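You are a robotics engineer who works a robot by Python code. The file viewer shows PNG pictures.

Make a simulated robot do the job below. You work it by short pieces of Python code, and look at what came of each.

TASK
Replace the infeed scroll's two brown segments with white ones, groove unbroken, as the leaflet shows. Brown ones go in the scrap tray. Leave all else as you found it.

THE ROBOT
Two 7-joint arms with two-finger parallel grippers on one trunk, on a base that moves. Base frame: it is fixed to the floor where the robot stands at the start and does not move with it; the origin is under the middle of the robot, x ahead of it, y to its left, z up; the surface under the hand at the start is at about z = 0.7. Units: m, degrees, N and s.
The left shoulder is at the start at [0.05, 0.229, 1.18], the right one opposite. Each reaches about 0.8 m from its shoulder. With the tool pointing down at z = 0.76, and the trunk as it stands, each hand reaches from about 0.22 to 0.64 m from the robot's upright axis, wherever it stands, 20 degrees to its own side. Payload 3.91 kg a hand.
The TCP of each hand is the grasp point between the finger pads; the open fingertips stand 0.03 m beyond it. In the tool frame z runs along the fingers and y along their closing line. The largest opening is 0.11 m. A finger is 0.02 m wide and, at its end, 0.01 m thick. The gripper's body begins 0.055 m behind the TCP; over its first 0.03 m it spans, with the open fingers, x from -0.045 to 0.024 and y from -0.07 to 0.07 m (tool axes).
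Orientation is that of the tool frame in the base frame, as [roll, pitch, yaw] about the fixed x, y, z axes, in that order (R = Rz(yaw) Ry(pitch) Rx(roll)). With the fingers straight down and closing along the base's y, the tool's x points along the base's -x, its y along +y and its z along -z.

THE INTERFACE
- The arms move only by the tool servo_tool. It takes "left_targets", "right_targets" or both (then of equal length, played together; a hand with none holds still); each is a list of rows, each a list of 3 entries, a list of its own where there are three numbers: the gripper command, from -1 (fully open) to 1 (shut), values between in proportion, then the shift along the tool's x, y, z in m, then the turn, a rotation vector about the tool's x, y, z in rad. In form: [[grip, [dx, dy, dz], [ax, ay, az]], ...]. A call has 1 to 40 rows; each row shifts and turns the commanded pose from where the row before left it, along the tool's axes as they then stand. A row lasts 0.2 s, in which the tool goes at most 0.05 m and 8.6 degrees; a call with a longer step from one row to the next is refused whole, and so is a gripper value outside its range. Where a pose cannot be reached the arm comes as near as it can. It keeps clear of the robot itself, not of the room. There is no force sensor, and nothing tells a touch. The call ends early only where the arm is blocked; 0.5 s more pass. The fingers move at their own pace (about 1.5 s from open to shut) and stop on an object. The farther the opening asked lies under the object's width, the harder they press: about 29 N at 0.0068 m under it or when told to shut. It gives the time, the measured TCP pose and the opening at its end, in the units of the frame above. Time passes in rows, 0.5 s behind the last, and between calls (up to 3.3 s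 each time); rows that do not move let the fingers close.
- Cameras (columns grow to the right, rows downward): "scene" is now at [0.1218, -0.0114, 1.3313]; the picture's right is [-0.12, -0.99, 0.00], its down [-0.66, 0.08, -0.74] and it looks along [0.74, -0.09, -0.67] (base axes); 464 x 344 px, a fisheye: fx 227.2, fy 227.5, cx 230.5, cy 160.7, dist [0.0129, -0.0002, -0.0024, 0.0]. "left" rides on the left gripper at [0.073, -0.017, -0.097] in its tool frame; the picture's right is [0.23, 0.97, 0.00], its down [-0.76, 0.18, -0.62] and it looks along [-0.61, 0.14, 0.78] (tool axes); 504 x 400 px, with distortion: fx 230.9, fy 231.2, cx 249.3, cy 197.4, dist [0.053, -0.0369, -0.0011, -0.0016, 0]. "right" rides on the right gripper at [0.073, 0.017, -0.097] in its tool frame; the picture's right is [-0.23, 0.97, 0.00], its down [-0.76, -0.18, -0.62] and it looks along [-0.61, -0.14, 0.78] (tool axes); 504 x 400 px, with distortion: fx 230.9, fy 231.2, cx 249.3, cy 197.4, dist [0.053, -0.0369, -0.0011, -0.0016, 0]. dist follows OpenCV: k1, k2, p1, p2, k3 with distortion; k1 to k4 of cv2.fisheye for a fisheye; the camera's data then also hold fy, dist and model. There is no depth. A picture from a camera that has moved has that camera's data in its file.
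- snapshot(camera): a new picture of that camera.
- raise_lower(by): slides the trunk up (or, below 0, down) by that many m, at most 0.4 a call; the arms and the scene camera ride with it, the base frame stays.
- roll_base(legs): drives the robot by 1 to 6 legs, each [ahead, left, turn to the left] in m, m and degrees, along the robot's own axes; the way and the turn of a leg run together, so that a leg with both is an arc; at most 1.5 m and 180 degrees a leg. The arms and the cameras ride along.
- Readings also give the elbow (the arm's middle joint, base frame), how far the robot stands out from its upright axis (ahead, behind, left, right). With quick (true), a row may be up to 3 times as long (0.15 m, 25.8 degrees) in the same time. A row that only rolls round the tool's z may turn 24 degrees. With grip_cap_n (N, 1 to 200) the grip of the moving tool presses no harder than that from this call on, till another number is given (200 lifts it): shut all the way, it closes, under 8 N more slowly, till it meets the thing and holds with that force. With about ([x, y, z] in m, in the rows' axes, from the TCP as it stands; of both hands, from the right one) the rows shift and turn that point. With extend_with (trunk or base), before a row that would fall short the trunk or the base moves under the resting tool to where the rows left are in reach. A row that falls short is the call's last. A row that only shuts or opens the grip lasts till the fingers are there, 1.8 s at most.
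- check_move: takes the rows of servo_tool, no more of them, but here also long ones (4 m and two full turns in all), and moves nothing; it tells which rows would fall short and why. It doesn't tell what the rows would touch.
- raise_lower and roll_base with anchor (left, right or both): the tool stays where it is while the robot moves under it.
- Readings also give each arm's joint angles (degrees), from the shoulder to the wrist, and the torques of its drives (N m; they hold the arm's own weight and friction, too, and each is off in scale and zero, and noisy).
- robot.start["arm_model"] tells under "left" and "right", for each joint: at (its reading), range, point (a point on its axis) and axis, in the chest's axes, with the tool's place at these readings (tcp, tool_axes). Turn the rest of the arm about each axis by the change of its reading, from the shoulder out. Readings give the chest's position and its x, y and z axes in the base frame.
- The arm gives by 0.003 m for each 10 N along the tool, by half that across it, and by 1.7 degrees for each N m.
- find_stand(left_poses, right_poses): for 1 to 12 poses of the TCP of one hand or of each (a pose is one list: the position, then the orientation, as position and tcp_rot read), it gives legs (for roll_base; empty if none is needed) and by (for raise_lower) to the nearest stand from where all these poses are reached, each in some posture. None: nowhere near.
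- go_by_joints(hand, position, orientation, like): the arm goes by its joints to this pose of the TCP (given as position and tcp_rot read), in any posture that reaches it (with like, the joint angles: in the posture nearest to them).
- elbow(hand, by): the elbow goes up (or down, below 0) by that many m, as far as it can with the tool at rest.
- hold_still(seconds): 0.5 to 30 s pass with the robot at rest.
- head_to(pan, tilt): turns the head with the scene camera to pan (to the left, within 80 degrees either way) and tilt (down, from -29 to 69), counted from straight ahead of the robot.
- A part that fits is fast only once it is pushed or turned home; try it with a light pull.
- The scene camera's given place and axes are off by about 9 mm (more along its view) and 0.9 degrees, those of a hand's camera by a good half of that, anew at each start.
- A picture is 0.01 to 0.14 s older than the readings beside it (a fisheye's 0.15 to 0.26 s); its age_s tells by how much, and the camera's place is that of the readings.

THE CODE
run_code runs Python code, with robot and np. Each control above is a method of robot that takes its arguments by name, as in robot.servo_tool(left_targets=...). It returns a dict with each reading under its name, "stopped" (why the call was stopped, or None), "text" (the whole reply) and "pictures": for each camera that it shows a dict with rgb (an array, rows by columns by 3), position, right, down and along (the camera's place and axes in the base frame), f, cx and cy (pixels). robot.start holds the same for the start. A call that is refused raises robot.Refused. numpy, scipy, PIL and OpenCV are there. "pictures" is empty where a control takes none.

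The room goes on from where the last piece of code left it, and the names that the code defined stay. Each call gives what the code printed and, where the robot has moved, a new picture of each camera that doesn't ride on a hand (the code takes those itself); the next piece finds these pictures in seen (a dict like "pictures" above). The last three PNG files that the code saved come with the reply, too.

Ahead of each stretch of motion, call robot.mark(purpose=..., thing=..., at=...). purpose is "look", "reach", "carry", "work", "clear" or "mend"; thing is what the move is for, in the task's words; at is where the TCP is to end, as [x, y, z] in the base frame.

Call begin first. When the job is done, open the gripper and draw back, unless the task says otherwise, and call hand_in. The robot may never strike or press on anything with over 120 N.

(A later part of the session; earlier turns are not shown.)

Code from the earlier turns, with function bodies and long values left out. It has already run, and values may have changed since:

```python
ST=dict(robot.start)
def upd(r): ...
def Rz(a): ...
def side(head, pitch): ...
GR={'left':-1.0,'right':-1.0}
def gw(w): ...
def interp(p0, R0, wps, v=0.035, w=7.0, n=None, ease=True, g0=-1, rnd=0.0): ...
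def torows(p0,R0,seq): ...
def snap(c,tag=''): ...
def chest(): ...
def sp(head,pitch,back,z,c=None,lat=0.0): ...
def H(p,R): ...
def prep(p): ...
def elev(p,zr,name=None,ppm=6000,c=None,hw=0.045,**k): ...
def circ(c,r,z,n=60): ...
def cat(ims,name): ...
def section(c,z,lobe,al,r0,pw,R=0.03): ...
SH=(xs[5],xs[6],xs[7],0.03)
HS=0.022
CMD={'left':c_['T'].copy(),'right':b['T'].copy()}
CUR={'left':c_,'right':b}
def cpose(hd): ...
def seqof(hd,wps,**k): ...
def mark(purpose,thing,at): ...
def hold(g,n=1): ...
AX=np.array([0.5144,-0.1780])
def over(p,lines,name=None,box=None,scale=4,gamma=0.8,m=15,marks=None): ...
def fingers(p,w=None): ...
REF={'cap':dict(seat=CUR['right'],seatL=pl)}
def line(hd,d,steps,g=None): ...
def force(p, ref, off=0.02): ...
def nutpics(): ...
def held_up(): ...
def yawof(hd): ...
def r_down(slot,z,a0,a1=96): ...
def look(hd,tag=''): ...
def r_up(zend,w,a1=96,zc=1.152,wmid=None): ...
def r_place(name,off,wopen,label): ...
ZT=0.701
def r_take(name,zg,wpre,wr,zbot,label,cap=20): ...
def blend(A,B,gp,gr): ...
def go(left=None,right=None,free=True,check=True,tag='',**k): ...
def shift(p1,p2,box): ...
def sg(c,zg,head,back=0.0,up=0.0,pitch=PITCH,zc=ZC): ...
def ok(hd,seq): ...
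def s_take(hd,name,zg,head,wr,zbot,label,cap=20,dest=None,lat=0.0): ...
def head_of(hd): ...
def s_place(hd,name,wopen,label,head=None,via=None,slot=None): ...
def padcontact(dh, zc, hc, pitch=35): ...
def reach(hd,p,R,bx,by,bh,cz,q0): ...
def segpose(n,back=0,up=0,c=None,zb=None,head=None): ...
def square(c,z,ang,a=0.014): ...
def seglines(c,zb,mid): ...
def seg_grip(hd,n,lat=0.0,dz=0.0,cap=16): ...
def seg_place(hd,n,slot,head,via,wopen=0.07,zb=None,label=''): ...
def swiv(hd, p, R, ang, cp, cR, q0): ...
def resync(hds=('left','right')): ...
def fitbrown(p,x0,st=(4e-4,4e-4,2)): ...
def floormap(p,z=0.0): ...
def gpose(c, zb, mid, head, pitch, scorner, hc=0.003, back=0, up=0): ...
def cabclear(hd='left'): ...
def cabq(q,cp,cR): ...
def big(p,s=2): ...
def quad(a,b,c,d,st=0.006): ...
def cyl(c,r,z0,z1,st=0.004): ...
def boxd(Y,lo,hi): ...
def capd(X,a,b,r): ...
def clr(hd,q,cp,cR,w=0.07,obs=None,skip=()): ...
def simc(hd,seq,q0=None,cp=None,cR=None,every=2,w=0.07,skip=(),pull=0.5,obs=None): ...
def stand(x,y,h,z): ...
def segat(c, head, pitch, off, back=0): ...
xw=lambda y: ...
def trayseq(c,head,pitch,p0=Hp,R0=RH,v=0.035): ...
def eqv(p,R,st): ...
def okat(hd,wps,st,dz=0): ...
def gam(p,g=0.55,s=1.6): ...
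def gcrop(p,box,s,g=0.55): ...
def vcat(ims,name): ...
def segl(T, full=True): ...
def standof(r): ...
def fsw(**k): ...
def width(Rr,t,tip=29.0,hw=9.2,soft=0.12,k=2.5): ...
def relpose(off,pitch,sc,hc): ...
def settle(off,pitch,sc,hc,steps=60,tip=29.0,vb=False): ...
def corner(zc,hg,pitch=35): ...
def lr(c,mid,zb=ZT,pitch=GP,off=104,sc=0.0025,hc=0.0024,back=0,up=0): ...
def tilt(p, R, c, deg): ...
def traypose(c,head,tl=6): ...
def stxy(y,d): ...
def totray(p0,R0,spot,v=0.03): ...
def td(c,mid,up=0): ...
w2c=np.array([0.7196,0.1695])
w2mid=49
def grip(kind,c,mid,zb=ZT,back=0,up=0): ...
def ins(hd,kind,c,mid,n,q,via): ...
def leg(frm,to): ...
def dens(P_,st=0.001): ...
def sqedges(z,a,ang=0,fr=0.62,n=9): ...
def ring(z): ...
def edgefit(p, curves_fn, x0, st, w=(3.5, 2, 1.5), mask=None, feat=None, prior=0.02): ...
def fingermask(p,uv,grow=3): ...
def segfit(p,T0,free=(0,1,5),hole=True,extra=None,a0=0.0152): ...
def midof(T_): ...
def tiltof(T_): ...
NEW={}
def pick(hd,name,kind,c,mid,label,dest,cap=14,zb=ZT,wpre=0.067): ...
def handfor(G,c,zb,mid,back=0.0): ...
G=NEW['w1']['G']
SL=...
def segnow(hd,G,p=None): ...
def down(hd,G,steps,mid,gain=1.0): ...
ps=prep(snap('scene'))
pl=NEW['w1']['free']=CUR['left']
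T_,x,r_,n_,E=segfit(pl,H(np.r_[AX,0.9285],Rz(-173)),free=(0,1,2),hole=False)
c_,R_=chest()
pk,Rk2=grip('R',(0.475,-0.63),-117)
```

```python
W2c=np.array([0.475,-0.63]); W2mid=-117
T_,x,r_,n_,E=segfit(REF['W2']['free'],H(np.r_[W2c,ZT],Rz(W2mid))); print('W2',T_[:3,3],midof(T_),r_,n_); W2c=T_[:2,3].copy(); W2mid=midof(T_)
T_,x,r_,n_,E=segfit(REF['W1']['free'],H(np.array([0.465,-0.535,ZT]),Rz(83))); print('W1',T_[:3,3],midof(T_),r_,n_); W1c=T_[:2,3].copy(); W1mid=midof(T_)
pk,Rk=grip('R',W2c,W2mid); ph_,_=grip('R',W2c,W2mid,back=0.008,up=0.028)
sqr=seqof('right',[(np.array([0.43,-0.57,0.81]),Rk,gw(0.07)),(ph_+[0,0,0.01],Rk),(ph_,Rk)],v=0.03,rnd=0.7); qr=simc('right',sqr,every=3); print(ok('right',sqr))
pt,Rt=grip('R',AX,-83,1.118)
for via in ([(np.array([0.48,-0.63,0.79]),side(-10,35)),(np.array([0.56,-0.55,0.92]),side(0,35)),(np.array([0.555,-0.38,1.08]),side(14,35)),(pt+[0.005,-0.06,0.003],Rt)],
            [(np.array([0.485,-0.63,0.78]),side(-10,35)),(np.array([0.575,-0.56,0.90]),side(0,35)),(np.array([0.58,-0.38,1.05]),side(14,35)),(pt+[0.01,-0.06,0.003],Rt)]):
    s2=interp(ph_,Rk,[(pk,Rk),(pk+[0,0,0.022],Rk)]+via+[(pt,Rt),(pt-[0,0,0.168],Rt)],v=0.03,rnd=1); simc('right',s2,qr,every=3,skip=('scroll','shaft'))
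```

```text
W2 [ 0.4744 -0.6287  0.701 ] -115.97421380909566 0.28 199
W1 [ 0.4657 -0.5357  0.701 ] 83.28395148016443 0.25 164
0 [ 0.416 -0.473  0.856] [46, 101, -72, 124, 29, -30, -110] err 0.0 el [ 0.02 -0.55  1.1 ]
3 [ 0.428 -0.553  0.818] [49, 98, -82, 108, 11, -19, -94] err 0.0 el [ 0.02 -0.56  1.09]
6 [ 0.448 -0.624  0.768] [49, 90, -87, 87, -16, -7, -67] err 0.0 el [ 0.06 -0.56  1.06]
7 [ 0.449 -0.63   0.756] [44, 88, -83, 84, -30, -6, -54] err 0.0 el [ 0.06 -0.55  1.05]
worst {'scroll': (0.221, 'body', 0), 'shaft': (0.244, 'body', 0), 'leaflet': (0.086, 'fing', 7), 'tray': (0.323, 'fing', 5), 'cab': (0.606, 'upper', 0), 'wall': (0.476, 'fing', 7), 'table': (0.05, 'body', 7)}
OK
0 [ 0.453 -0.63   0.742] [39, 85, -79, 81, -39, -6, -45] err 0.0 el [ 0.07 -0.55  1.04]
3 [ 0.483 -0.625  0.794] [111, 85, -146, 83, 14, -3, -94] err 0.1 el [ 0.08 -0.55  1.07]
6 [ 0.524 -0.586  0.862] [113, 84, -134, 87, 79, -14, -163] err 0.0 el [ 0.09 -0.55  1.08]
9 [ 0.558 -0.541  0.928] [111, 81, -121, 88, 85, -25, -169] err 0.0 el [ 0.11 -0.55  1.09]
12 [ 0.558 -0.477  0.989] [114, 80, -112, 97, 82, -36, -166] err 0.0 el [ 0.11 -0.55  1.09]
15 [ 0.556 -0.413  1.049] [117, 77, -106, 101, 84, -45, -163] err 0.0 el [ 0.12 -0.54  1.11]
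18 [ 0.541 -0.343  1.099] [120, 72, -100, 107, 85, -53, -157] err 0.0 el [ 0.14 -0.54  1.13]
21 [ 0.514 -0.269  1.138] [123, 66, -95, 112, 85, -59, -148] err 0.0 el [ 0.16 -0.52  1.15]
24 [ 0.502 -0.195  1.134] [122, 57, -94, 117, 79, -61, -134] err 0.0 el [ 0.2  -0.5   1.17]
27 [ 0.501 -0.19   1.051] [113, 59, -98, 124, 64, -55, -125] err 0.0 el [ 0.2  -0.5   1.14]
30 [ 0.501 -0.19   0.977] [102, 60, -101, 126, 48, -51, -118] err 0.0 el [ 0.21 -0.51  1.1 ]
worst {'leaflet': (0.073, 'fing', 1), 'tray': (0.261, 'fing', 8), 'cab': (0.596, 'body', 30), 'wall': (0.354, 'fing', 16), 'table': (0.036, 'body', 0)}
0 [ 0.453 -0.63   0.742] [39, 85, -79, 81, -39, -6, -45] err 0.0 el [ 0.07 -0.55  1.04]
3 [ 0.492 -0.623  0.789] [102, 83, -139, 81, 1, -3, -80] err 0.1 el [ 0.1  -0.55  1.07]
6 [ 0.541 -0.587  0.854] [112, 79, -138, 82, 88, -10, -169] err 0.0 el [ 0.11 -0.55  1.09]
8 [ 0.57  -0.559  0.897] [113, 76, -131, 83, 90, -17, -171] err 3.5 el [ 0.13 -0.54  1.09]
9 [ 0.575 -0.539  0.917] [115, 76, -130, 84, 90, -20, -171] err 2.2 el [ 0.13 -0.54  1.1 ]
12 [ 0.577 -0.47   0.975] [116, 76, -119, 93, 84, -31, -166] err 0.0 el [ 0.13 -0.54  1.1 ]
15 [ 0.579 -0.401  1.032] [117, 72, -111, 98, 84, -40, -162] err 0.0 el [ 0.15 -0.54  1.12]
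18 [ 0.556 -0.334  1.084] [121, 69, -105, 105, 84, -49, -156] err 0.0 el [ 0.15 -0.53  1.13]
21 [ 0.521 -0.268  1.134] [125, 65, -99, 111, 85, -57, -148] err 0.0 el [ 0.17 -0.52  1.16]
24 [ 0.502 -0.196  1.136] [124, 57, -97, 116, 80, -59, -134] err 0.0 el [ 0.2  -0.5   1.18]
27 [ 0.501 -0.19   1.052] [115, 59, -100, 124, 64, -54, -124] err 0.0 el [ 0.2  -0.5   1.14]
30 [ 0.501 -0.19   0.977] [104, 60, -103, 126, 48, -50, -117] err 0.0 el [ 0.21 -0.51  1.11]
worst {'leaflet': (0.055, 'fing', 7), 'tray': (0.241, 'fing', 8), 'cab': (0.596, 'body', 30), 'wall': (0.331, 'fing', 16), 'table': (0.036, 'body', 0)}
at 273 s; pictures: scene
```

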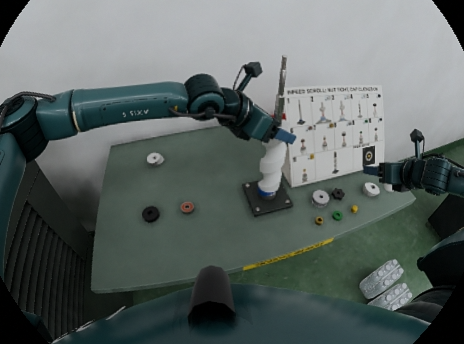

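```python
p0,R0=cpose('left'); pw,Rw=sp(-66,25,0.125,0.965)
sql=seqof('left',[(p0-R0[:,2]*0.02+np.array([-0.012,0.03,0]),R0),(pw,Rw)],v=0.03,rnd=0.6); simc('left',sql,every=2); print(ok('left',sql))
cp,cR=chest()
for cz in(1.19,1.215):
    dz=cz-cp[2]; c_=cp+[0,0,dz]; pr0,Rr0=cpose('right')
    s1=interp(pr0+[0,0,dz],Rr0,[(np.array([0.435,-0.58,0.83]),Rk),(ph_+[0,0,0.01],Rk),(ph_,Rk)],v=0.035,rnd=0.7); qr=simc('right',s1,None,c_,cR,every=3)
    s2=interp(ph_,Rk,[(pk,Rk),(pk+[0,0,0.022],Rk),(np.array([0.465,-0.60,0.80]),side(-10,35)),(np.array([0.49,-0.33,1.09]),side(16,35)),(pt+[0.0,-0.06,0.003],Rt),(pt,Rt),(pt-[0,0,0.168],Rt),(pt-[0.05,0.02,0.15],Rt)],v=0.03,rnd=1); simc('right',s2,qr,c_,cR,every=3,skip=('scroll','shaft'))
```

```text
0 [ 0.498 -0.153  0.959] [98, 17, -100, 94, -97, 28, 17] err 0.0 el [0.35 0.28 1.11]
2 [ 0.478 -0.102  0.967] [97, 28, -99, 106, -106, 27, 23] err 0.0 el [0.34 0.33 1.1 ]
4 [ 0.464 -0.064  0.965] [88, 38, -93, 115, -120, 25, 30] err 0.0 el [0.31 0.38 1.06]
worst {'scroll': (0.006, 'fing', 0), 'shaft': (0.021, 'fing', 0), 'leaflet': (0.135, 'fing', 0), 'tray': (0.3, 'fing', 0), 'cab': (0.035, 'upper', 4), 'wall': (0.362, 'body', 0), 'table': (0.246, 'body', 4)}
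OK
0 [ 0.416 -0.469  0.967] [46, 100, -72, 124, 28, -30, -109] err 0.0 el [ 0.02 -0.55  1.22]
3 [ 0.426 -0.529  0.894] [46, 93, -84, 108, -1, -21, -84] err 0.0 el [ 0.04 -0.56  1.19]
6 [ 0.437 -0.588  0.82 ] [36, 83, -82, 87, -40, -17, -44] err 0.0 el [ 0.08 -0.55  1.15]
9 [ 0.449 -0.63   0.756] [31, 71, -80, 63, -88, -14, 3] err 0.0 el [ 0.11 -0.53  1.09]
worst {'scroll': (0.224, 'fing', 0), 'shaft': (0.24, 'body', 0), 'leaflet': (0.086, 'fing', 9), 'tray': (0.324, 'fing', 7), 'cab': (0.629, 'upper', 0), 'wall': (0.476, 'fing', 9), 'table': (0.05, 'body', 9)}
0 [ 0.453 -0.63   0.742] [32, 68, -82, 59, -93, -15, 9] err 0.0 el [ 0.12 -0.53  1.08]
3 [ 0.464 -0.602  0.794] [40, 76, -86, 74, -62, -12, -23] err 0.0 el [ 0.1  -0.54  1.12]
6 [ 0.47  -0.544  0.861] [60, 84, -100, 93, -21, -13, -66] err 0.0 el [ 0.08 -0.55  1.16]
9 [ 0.476 -0.483  0.926] [71, 89, -100, 107, 20, -17, -110] err 0.0 el [ 0.06 -0.56  1.18]
12 [ 0.481 -0.422  0.991] [76, 90, -94, 117, 43, -26, -132] err 0.0 el [ 0.06 -0.56  1.18]
15 [ 0.487 -0.362  1.056] [82, 86, -87, 123, 56, -38, -141] err 0.0 el [ 0.08 -0.55  1.19]
18 [ 0.495 -0.296  1.115] [89, 78, -82, 125, 63, -49, -141] err 0.0 el [ 0.13 -0.55  1.19]
21 [ 0.501 -0.218  1.147] [94, 65, -81, 125, 61, -58, -133] err 0.0 el [ 0.19 -0.52  1.2 ]
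24 [ 0.501 -0.19   1.084] [86, 61, -85, 127, 46, -56, -123] err 0.0 el [ 0.21 -0.51  1.18]
27 [ 0.5   -0.19   0.998] [74, 60, -89, 124, 28, -49, -116] err 0.0 el [ 0.21 -0.51  1.14]
30 [ 0.451 -0.21   0.995] [71, 68, -90, 134, 24, -50, -113] err 0.0 el [ 0.17 -0.53  1.15]
worst {'leaflet': (0.075, 'fing', 1), 'tray': (0.299, 'fing', 5), 'cab': (0.598, 'fing', 26), 'wall': (0.38, 'fing', 22), 'table': (0.036, 'body', 0)}
0 [ 0.416 -0.469  0.991] [46, 100, -73, 124, 27, -30, -108] err 0.0 el [ 0.02 -0.55  1.24]
3 [ 0.426 -0.527  0.907] [45, 92, -84, 107, -5, -22, -80] err 0.0 el [ 0.05 -0.56  1.21]
6 [ 0.437 -0.584  0.825] [33, 80, -81, 84, -45, -18, -39] err 0.0 el [ 0.08 -0.55  1.16]
9 [ 0.449 -0.63   0.756] [33, 66, -84, 57, -94, -17, 11] err 0.0 el [ 0.12 -0.52  1.1 ]
worst {'scroll': (0.227, 'fing', 0), 'shaft': (0.24, 'body', 0), 'leaflet': (0.086, 'fing', 9), 'tray': (0.324, 'fing', 7), 'cab': (0.637, 'upper', 0), 'wall': (0.476, 'fing', 9), 'table': (0.05, 'body', 9)}
0 [ 0.453 -0.63   0.742] [34, 63, -87, 51, -99, -18, 17] err 0.0 el [ 0.13 -0.51  1.08]
3 [ 0.464 -0.602  0.794] [38, 72, -85, 69, -71, -13, -14] err 0.0 el [ 0.11 -0.54  1.13]
6 [ 0.47  -0.544  0.861] [55, 81, -98, 89, -35, -13, -52] err 0.0 el [ 0.09 -0.55  1.17]
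9 [ 0.476 -0.483  0.926] [71, 86, -104, 104, 5, -16, -95] err 0.0 el [ 0.08 -0.55  1.2 ]
12 [ 0.481 -0.422  0.991] [77, 88, -100, 115, 34, -24, -124] err 0.0 el [ 0.07 -0.56  1.21]
15 [ 0.487 -0.362  1.056] [84, 86, -93, 122, 50, -34, -137] err 0.0 el [ 0.08 -0.55  1.21]
18 [ 0.495 -0.296  1.115] [90, 78, -88, 125, 58, -45, -138] err 0.0 el [ 0.12 -0.55  1.22]
21 [ 0.501 -0.218  1.147] [94, 65, -86, 126, 57, -54, -130] err 0.0 el [ 0.19 -0.52  1.23]
24 [ 0.501 -0.19   1.084] [86, 61, -90, 126, 41, -53, -120] err 0.0 el [ 0.21 -0.51  1.2 ]
27 [ 0.5   -0.19   0.998] [73, 59, -93, 123, 23, -47, -112] err 0.0 el [ 0.21 -0.5   1.16]
30 [ 0.451 -0.21   0.995] [69, 67, -93, 132, 18, -48, -110] err 0.0 el [ 0.17 -0.53  1.17]
worst {'leaflet': (0.075, 'fing', 1), 'tray': (0.299, 'fing', 5), 'cab': (0.598, 'fing', 26), 'wall': (0.38, 'fing', 22), 'table': (0.036, 'body', 0)}
at 273 s; pictures: scene
```

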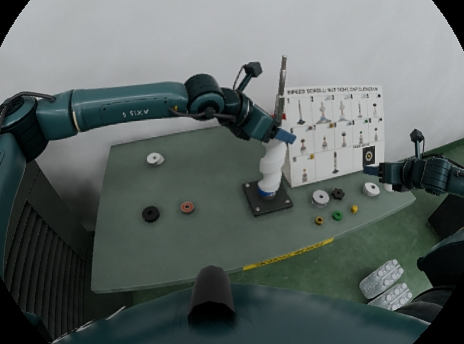

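```python
pw,Rw=sp(-72,28,0.115,0.968)
sql=seqof('left',[(p0-R0[:,2]*0.02+np.array([-0.012,0.03,0]),R0),(pw,Rw)],v=0.03,rnd=0.6); simc('left',sql,every=0)
mark('clear','white segment on the shaft',pw)
go(left=torows(*cpose('left'),sql),tag='w1 clear'); pl=NEW['w1']['clear']=CUR['left']; print(ST['left_elbow'],cabclear())
def stackl(n0,n1):
    # seams of the unbroken scroll; seam k lies at 0.9285+k*HS
    return [np.r_[s_,s_[:1]] for s_ in (section(AX,0.9285+k*HS,142+90*k,*SH) for k in range(n0,n1+1))]
cat([elev(pl,(0.85,0.99),None,ppm=7000,gamma=1.2,hw=0.05),elev(pl,(0.85,0.99),None,ppm=7000,gamma=1.2,hw=0.05,lines=stackl(-1,1))],'l.png')
T_,x,r_,n_,E=segfit(pl,H(np.r_[AX,0.9285],Rz(-173)),free=(2,5),hole=False); print(T_[:3,3],midof(T_),r_,n_)
```

```text
4 [ 0.479 -0.069  0.968] [93, 35, -97, 107, -91, 22, 2] err 0.0 el [0.32 0.37 1.09]
worst {'scroll': (0.005, 'fing', 0), 'shaft': (0.021, 'fing', 0), 'leaflet': (0.134, 'fing', 0), 'tray': (0.299, 'fing', 0), 'cab': (0.06, 'upper', 4), 'wall': (0.361, 'body', 0), 'table': (0.253, 'body', 0)}
left at [ 0.4787 -0.0687  0.9678] w 0.072 meas-cmd [-0.28 -0.09 -0.38 -0.16  0.09 -0.12] q [95, 34, -99, 107, -89, 21, 1] tq [13.42, -0.81, 11.21, -0.9, 0.01, -0.82, -0.05]
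t 274.3 chest [-0.0004, -0.0161, 1.0735]
[0.3208, 0.3704, 1.0924] 0.127
[ 0.5144 -0.178   0.9293] -177.71025008901418 0.17 127
at 274 s; pictures: scene, l.png
```

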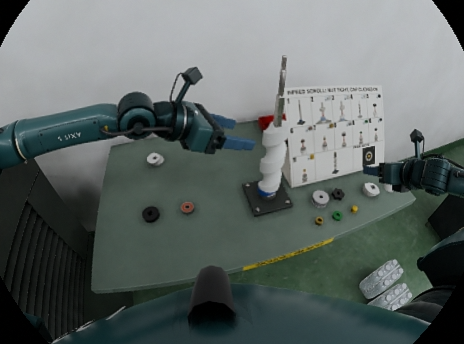

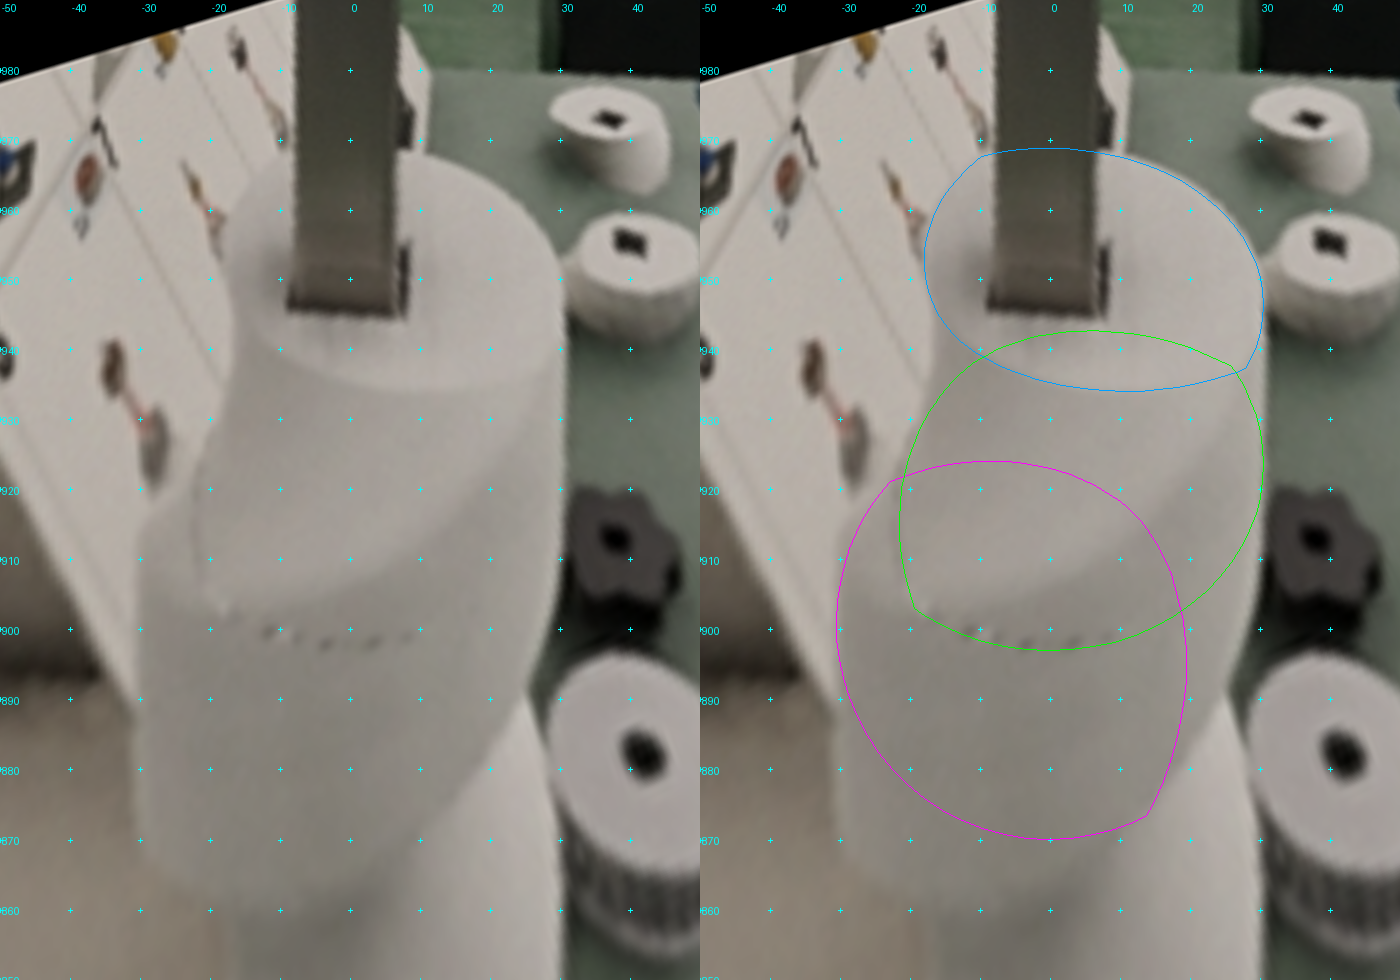

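```python
pk,Rk=grip('R',W2c,W2mid); ph_,_=grip('R',W2c,W2mid,back=0.005,up=0.016)
mark('reach','white segment that belongs between the two new ones',pk)
r=upd(robot.raise_lower(by=0.135)); print(r['stopped']); resync()
for hd in('left','right'): CMD[hd]=blend(CMD[hd],CUR[hd]['Tm'],1,0.5)
sqr=seqof('right',[(np.array([0.432,-0.59,0.83]),Rk,gw(0.07)),(ph_+[-0.006,0,0.022],Rk),(ph_+[0,0,0.004],Rk)],v=0.035,rnd=0.7); qr=simc('right',sqr,every=4); print(ok('right',sqr))
pw2,Rw2=grip('L',w2c,w2mid,back=0.03,up=0.06+0.125)
sql=seqof('left',[(np.array([0.54,0.03,1.05]),side(-60,32)),(pw2,Rw2)],v=0.04,rnd=1); q=simc('left',sql,every=3); print(ok('left',sql))
cp,cR=chest(); print(clr('left',q,cp-[0,0,0.125],cR))
pk2,Rk2=grip('L',w2c,w2mid); q=simc('left',interp(pw2-[0,0,0.125],Rw2,[(pk2+[0,0,0.02],Rk2),(pk2,Rk2)],v=0.02),q,cp-[0,0,0.125],cR,every=2)
```

```text
None
left moved [  0.81  -0.31 133.25  -0.1    0.13  -0.18]
right moved [  0.23   0.48 134.7   -0.    -0.04  -0.03]
0 [ 0.416 -0.47   0.984] [45, 100, -71, 123, 28, -30, -108] err 0.0 el [ 0.02 -0.55  1.24]
4 [ 0.427 -0.554  0.876] [42, 89, -85, 99, -19, -18, -66] err 0.0 el [ 0.06 -0.56  1.19]
8 [ 0.447 -0.628  0.764] [32, 69, -82, 61, -89, -15, 5] err 0.0 el [ 0.11 -0.53  1.1 ]
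9 [ 0.452 -0.63   0.748] [34, 66, -85, 55, -96, -16, 13] err 0.0 el [ 0.12 -0.52  1.09]
worst {'scroll': (0.226, 'fing', 0), 'shaft': (0.241, 'body', 0), 'leaflet': (0.08, 'fing', 9), 'tray': (0.322, 'fing', 9), 'cab': (0.634, 'upper', 0), 'wall': (0.474, 'fing', 9), 'table': (0.042, 'body', 9)}
OK
0 [ 0.489 -0.054  1.093] [94, 36, -100, 106, -89, 21, 1] err 0.0 el [0.31 0.38 1.22]
3 [0.546 0.035 1.044] [90, 44, -101, 101, -89, 21, -4] err 0.0 el [0.29 0.41 1.2 ]
6 [0.612 0.112 0.984] [80, 45, -97, 87, -82, 20, -17] err 0.0 el [0.28 0.42 1.17]
9 [0.678 0.187 0.924] [69, 40, -87, 64, -71, 22, -35] err 0.0 el [0.29 0.39 1.12]
10 [0.689 0.2   0.914] [67, 38, -84, 59, -69, 23, -39] err 0.0 el [0.29 0.38 1.11]
worst {'scroll': (0.157, 'fing', 1), 'shaft': (0.088, 'fing', 0), 'leaflet': (0.257, 'fing', 0), 'tray': (0.42, 'fing', 7), 'cab': (0.071, 'upper', 10), 'wall': (0.137, 'fing', 10), 'table': (0.207, 'body', 10)}
OK
{'scroll': (0.327, 'body'), 'shaft': (0.361, 'body'), 'leaflet': (0.392, 'fing'), 'tray': (0.402, 'fing'), 'cab': (0.002, 'upper'), 'wall': (0.136, 'fing'), 'table': (0.082, 'body')}
0 [0.693 0.197 0.782] [66, 36, -83, 56, -68, 23, -41] err 0.0 el [0.29 0.38 0.98]
2 [0.71  0.184 0.754] [63, 28, -77, 44, -64, 26, -52] err 0.0 el [0.31 0.34 0.96]
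4 [0.712 0.182 0.729] [60, 24, -72, 35, -61, 27, -61] err 0.0 el [0.31 0.32 0.94]
worst {'scroll': (0.318, 'body', 3), 'shaft': (0.361, 'body', 0), 'leaflet': (0.365, 'fing', 3), 'tray': (0.379, 'fing', 3), 'cab': (0.01, 'upper', 0), 'wall': (0.115, 'fing', 3), 'table': (0.022, 'body', 4)}
at 276 s; pictures: scene
```

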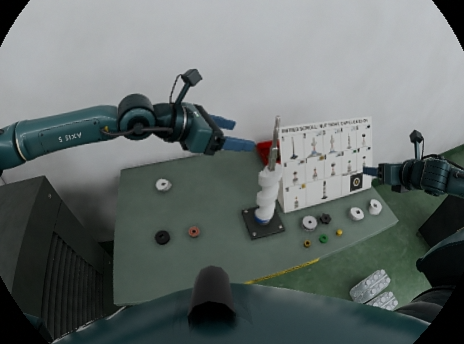

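```python
go(left=torows(*cpose('left'),sql),right=torows(*cpose('right'),sqr),tag='W2 hover2'); pr=CUR['right']; print(ST['left_elbow'],cabclear())
Ts,x,r_,n_,E=segfit(pr,H(np.r_[W2c,ZT],Rz(W2mid))); print(Ts[:3,3],midof(Ts),r_,n_)
over(pr,segl(Ts)+fingers(pr),'r.png',box=(150,100,360,270),scale=5,gamma=1)
```

```text
left at [0.6849 0.2009 0.9144] w 0.072 meas-cmd [-3.93  0.92  0.71  0.14 -0.19  0.08] q [68, 38, -87, 60, -67, 21, -40] tq [16.71, 1.3, 8.61, 0.26, 0.14, -0.77, 0.0]
right at [ 0.4511 -0.6287  0.7499] w 0.0695 meas-cmd [-1.22  1.63  1.58  0.02  0.2  -0.03] q [34, 66, -86, 56, -93, -17, 11] tq [6.27, 10.17, 3.79, -0.93, 0.01, -0.73, -0.05]
t 279.2 chest [-0.0014, -0.0154, 1.2125]
[0.2884, 0.3875, 1.1153] 0.134
[ 0.4739 -0.6295  0.701 ] -115.48858107527981 0.28 197
at 279 s; pictures: scene, r.png
```

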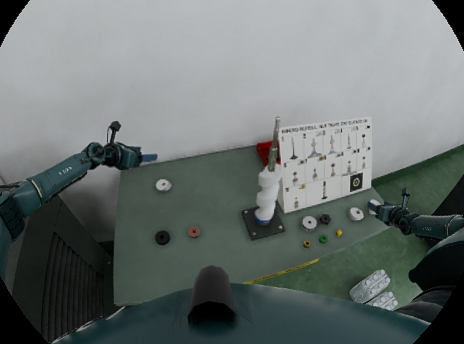

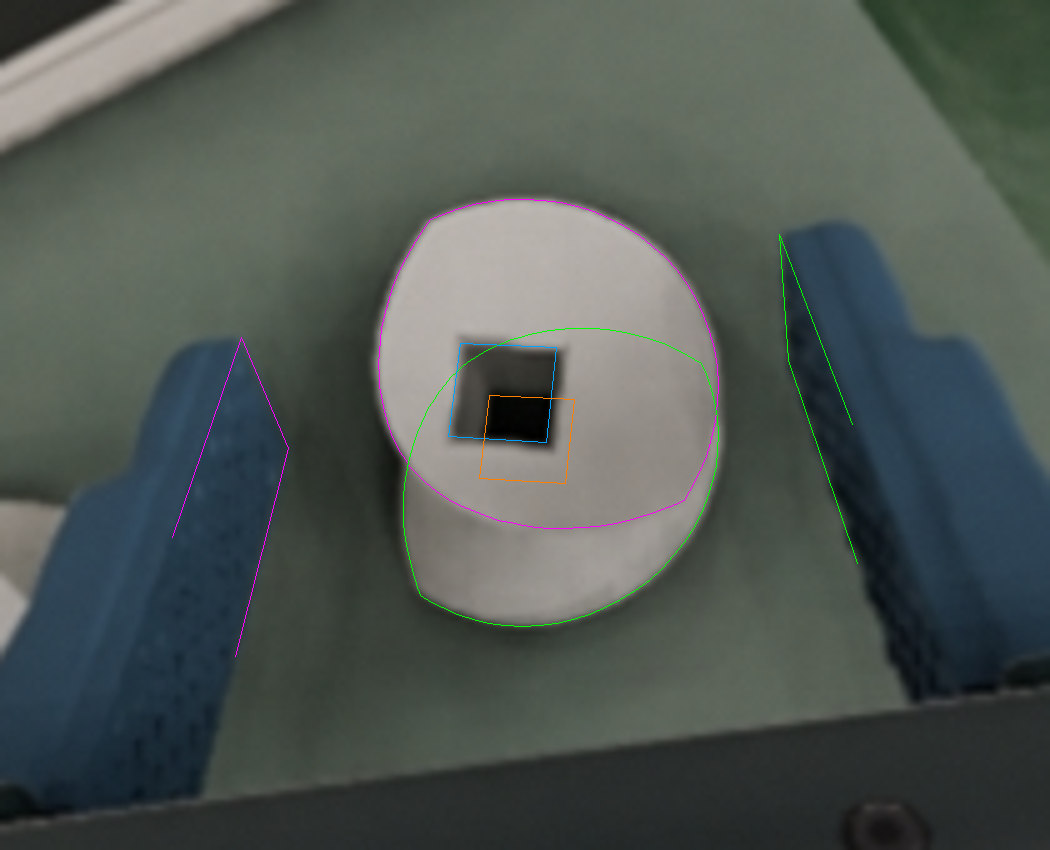

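```python
W2c=Ts[:2,3].copy(); W2mid=-115.7
pick('right','W2','R',W2c,W2mid,'white segment back onto the shaft',grip('R',AX,-83,0.9505)[0],cap=15)
```

```text
right at [ 0.4567 -0.632   0.7288] w 0.0672 meas-cmd [ 0.13  0.24  0.2   0.06 -0.28 -0.27] q [35, 60, -90, 46, -102, -20, 22] tq [7.44, 8.95, 2.83, -1.91, -0.06, -0.77, 0.0]
t 280.4 chest [-0.0014, -0.0154, 1.2125]
seg [ 0.4742 -0.6285  0.701 ] -116.01829423519098 0.3 199
to go [ 0.08  0.8  -0.5  -0.05  0.28 -0.05]
right at [ 0.4567 -0.632   0.7288] w 0.0481 meas-cmd [ 0.11  0.22  0.13  0.03 -0.27 -0.23] q [35, 60, -90, 46, -102, -20, 22] tq [6.86, 8.84, 3.39, -2.09, 0.05, -0.79, -0.07]
t 282.0 chest [-0.0014, -0.0155, 1.2124]
seg in grip [ 0.4737 -0.6294  0.701 ] -115.86064293981161 0.32 145
right at [ 0.4573 -0.6328  0.7509] w 0.0481 meas-cmd [ 1.22 -1.79  0.1   0.   -0.25  0.15] q [36, 64, -89, 52, -100, -18, 19] tq [7.31, 9.56, 3.45, -1.74, -0.1, -0.89, 0.03]
t 282.9 chest [-0.0013, -0.0155, 1.2125]
6dof [ 0.1 -0.2 -0.2] [ 0.6 -2.5 -0. ] 0.14 148
6dof [ 0.1 -0.2 -0.3] [ 0.5 -2.3  0.1] 0.13 149
at 283 s; pictures: scene, l.png
```

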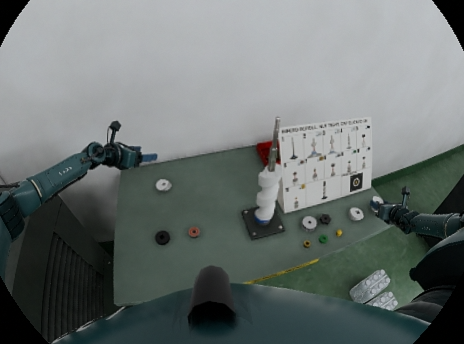

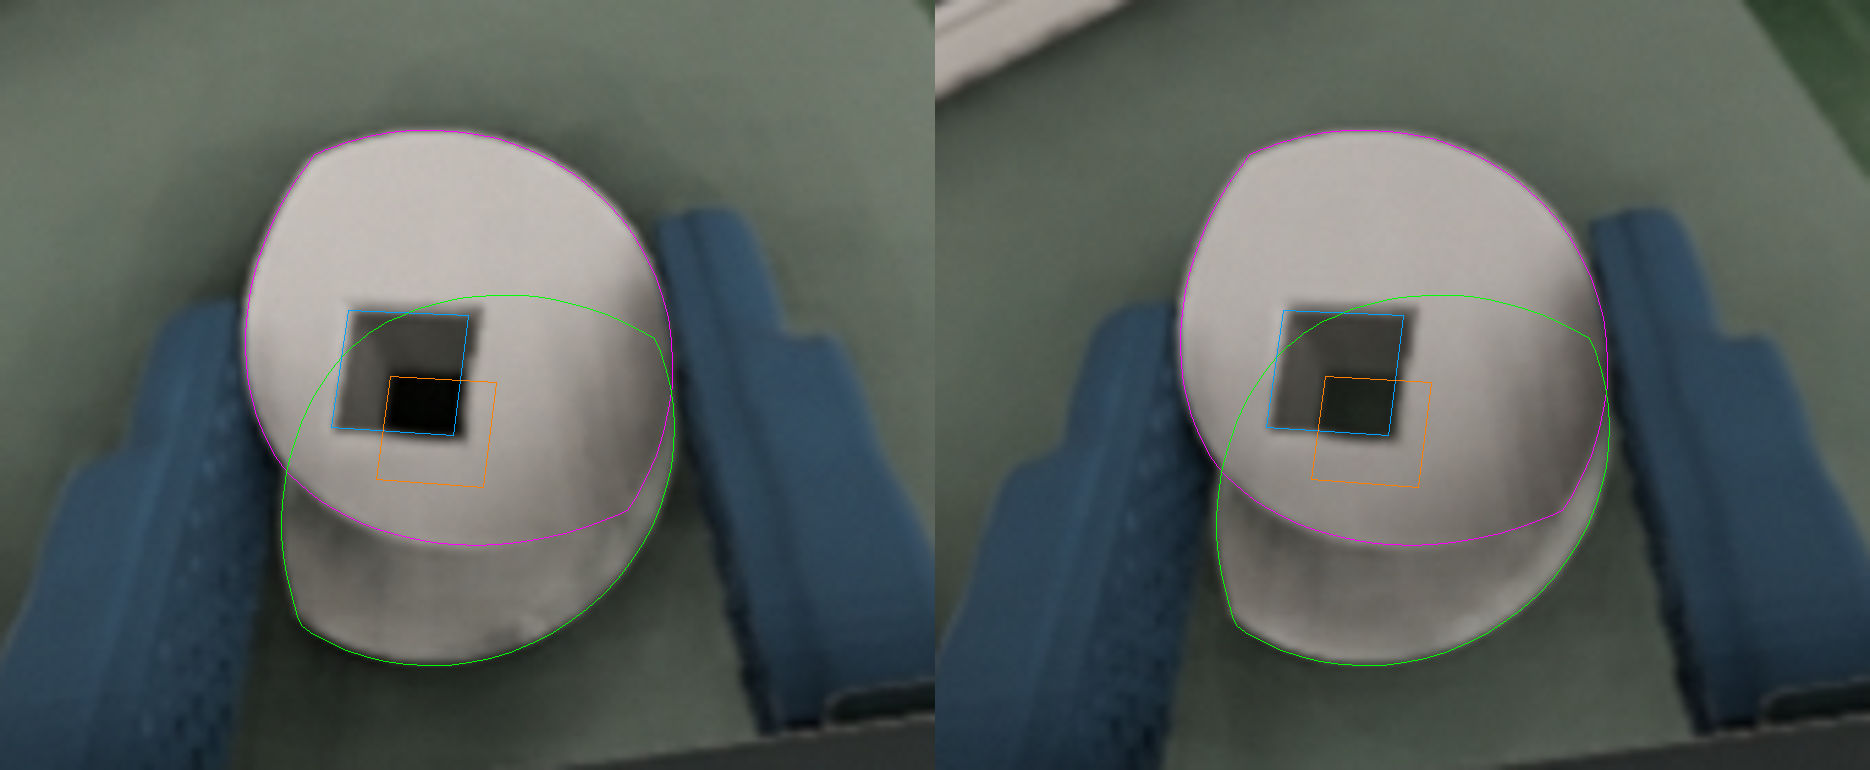

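```python
G=NEW['W2']['G']; pt,Rt=handfor(G,AX,1.119,-83); p0,R0=cpose('right')
wps=[(np.array([0.465,-0.60,0.80]),side(-10,35)),(np.array([0.492,-0.33,1.10]),side(16,35)),(pt+[0.0,-0.06,0.006],Rt),(pt+[0,0,0.002],Rt)]
sq=seqof('right',wps,v=0.03,rnd=1); simc('right',sq,every=4,w=0.05)
go(right=torows(*cpose('right'),sq),tag='W2 over'); pr=NEW['W2']['over']=CUR['right']; segnow('right',G)
T_,x,r_,n_,E=segfit(pr,pr['T']@G,free=(0,1,2,3,4,5)); print('6dof',np.round(x[:3]*1000,1),np.round(x[3:6],1),r_,n_)
def SLs(k): return [circ(AX,0.004,1.110),circ(AX,0.0057,1.081),square(AX,1.022,7,0.013)]+stackl(k,k)+[square(AX,0.9285+k*HS,7,0.013)]
ps=prep(snap('scene'))
cat([over(pr,SLs(1)+segl(pr['T']@G),None,box=(170,110,340,270),scale=5.5,gamma=1),over(ps,SL[:2]+segl(pr['T']@G)[:2],None,box=(240,80,320,160),scale=10,gamma=0.8)],'l.png')
```

```text
0 [ 0.459 -0.625  0.763] [35, 67, -86, 58, -93, -15, 10] err 0.0 el [ 0.12 -0.52  1.1 ]
4 [ 0.47  -0.551  0.855] [55, 81, -98, 87, -38, -13, -49] err 0.0 el [ 0.1  -0.55  1.17]
8 [ 0.478 -0.472  0.942] [75, 87, -105, 107, 16, -17, -106] err 0.0 el [ 0.07 -0.55  1.2 ]
12 [ 0.486 -0.393  1.03 ] [83, 88, -97, 119, 46, -30, -134] err 0.0 el [ 0.07 -0.55  1.21]
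16 [ 0.494 -0.31   1.113] [91, 80, -89, 124, 60, -44, -140] err 0.0 el [ 0.11 -0.55  1.21]
20 [ 0.501 -0.204  1.15 ] [95, 63, -87, 126, 56, -56, -127] err 0.0 el [ 0.2  -0.51  1.23]
21 [ 0.501 -0.189  1.149] [95, 60, -87, 126, 54, -57, -125] err 0.0 el [ 0.21 -0.51  1.23]
worst {'scroll': (0.157, 'fing', 13), 'shaft': (0.015, 'fing', 20), 'leaflet': (0.084, 'fing', 0), 'tray': (0.303, 'fing', 3), 'cab': (0.623, 'body', 21), 'wall': (0.382, 'fing', 21), 'table': (0.057, 'body', 0)}
right at [ 0.5026 -0.1899  1.1464] w 0.0481 meas-cmd [ 1.47 -1.09 -3.36  0.18 -0.03 -0.11] q [99, 61, -91, 126, 54, -55, -123] tq [9.09, -0.62, 6.44, -0.94, -0.61, 0.5, -0.04]
t 287.7 chest [-0.0019, -0.0156, 1.2121]
segment at [ 0.5157 -0.1789  1.118 ] off axis mm [ 1.3 -0.9] mid -83.1 tilt [-0.  -0.1]
6dof [ 0.4 -0.2 -0.7] [ 1.7 -2.   1.6] 0.15 149
at 288 s; pictures: scene, l.png
```

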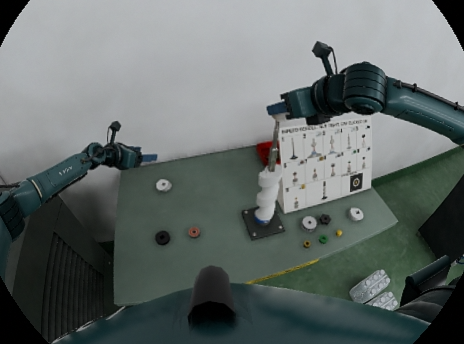

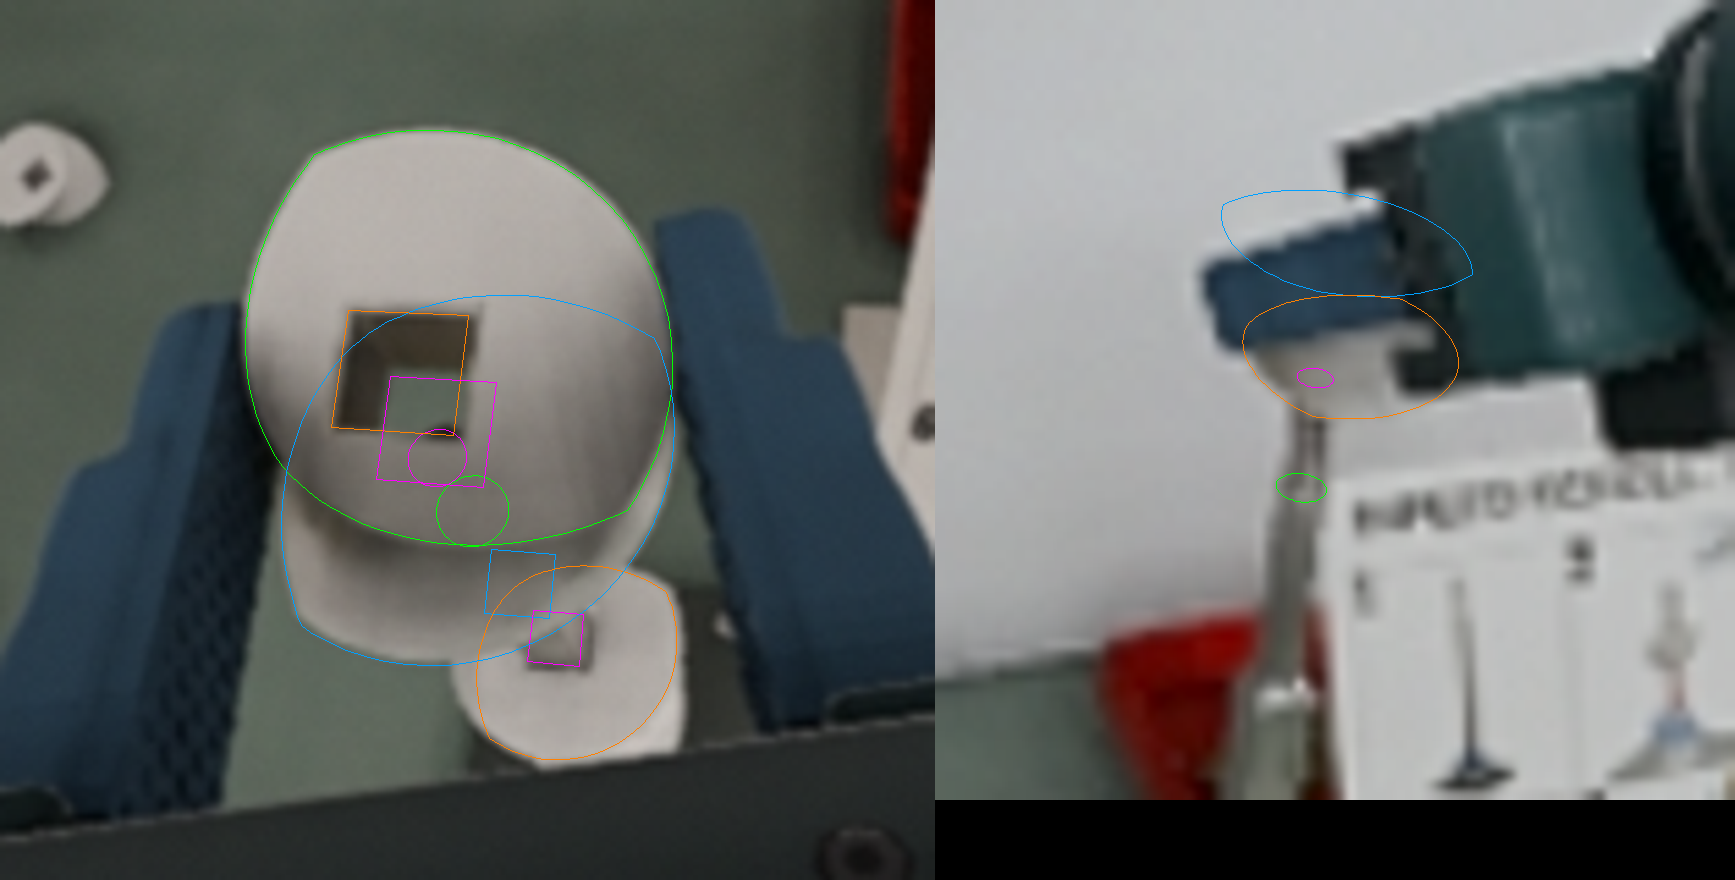

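```python
go(right=down('right',G,[0.003,0.006,0.009,0.014,0.016,0.014,0.012,0.008],-83,0.75),tag='W2 round'); pr=NEW['W2']['round']=CUR['right']; T_=segnow('right',G); print('force',force(pr,NEW['W2']['over']))
over(pr,segl(pr['T']@G)+[circ(AX,0.0057,T_[2,3]+HS),circ(AX,0.0057,1.081),circ(AX,0.004,1.110)],'l.png',box=(170,90,340,250),scale=7,gamma=1)
```

```text
segment at [ 0.5157 -0.1789  1.118 ] off axis mm [ 1.3 -0.9] mid -83.1 tilt [-0.  -0.1]
right at [ 0.5011 -0.1892  1.065 ] w 0.0481 meas-cmd [-0.79  0.03  0.92  0.2  -0.   -0.07] q [87, 61, -95, 126, 36, -50, -115] tq [8.98, -0.49, 6.32, 0.57, -0.79, 0.25, 0.01]
t 289.7 chest [-0.002, -0.0157, 1.2121]
segment at [ 0.5139 -0.178   1.0373] off axis mm [-0.5 -0. ] mid -83.0 tilt [-0.  -0.1]
force [-4.3 -2.9  3.5]
at 290 s; pictures: scene, l.png
```

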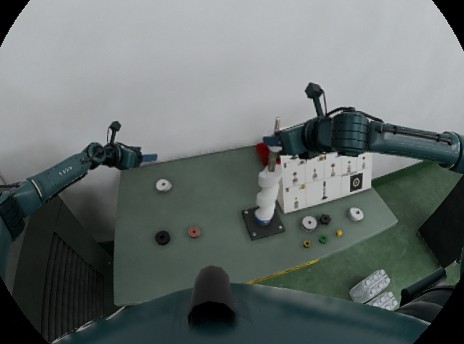

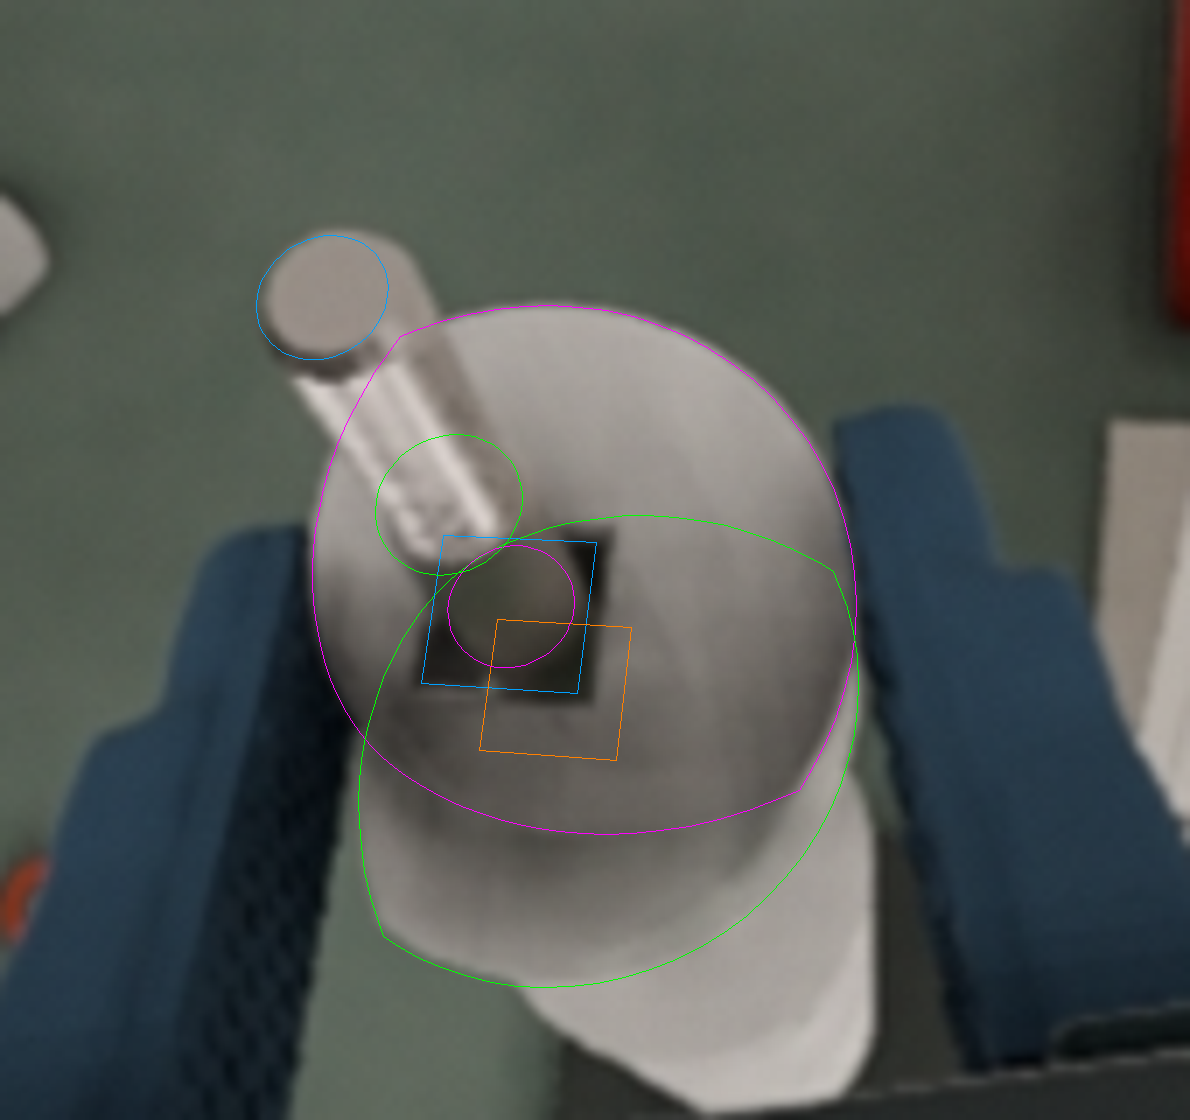

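```python
def held(p,ref,box=(232,185,285,225)):
    d,cc=shift(ref,p,box); print('shift in fingers px',np.round(d,2),round(cc,3)); return d
go(right=down('right',G,[0.005,0.005,0.004,0.004,0.006,0.008],-83,0.8),tag='W2 square'); pr=NEW['W2']['square']=CUR['right']; T_=segnow('right',G)
T2_,x,r_,n_,E=segfit(pr,pr['T']@G,free=(0,1,2),hole=False); print('fit',np.round(x[:3]*1000,1),r_,n_)
assert np.abs(x[:3]).max()<0.0025 and abs(T_[2,3]-1.0053)<0.003
rest=T_[2,3]-0.9505-0.0035
go(right=down('right',G,np.array([0.008,0.014,0.014,0.01,0.006])*rest/0.052,-83,0.5),tag='W2 low2'); pr=NEW['W2']['low']=CUR['right']; T_=segnow('right',G); print('force',force(pr,NEW['W2']['square']))
cat([over(pr,segl(pr['T']@G)[:3],None,box=(170,100,340,260),scale=5.5,gamma=1),over(REF['W2']['seat'],[],None,box=(170,100,340,260),scale=5.5,gamma=1)],'l.png')
```

```text
segment at [ 0.5139 -0.178   1.0373] off axis mm [-0.5 -0. ] mid -83.0 tilt [-0.  -0.1]
right at [ 0.5009 -0.1892  1.0331] w 0.0481 meas-cmd [-1.35  0.08  0.32 -0.02 -0.06 -0.2 ] q [82, 60, -96, 125, 29, -49, -112] tq [8.63, -0.82, 5.83, 2.23, -0.48, 0.72, 0.01]
t 291.3 chest [-0.0019, -0.016, 1.2121]
segment at [ 0.5134 -0.178   1.0053] off axis mm [-1. -0.] mid -83.1 tilt [-0.  -0.1]
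fit [ 0.6  0.2 -0.7] 0.22 75
segment at [ 0.5134 -0.178   1.0053] off axis mm [-1. -0.] mid -83.1 tilt [-0.  -0.1]
right at [ 0.5014 -0.1891  0.9815] w 0.0481 meas-cmd [ 0.04  0.1  -0.67  0.03  0.   -0.21] q [76, 58, -99, 121, 18, -45, -106] tq [9.95, -0.36, 6.22, 2.83, -0.59, 0.78, -0.04]
t 292.7 chest [-0.0021, -0.0155, 1.2123]
segment at [ 0.5144 -0.1779  0.9534] off axis mm [-0.   0.1] mid -83.0 tilt [-0.  -0.1]
force [-2.5 -0.9  2.9]
at 293 s; pictures: scene, l.png
```

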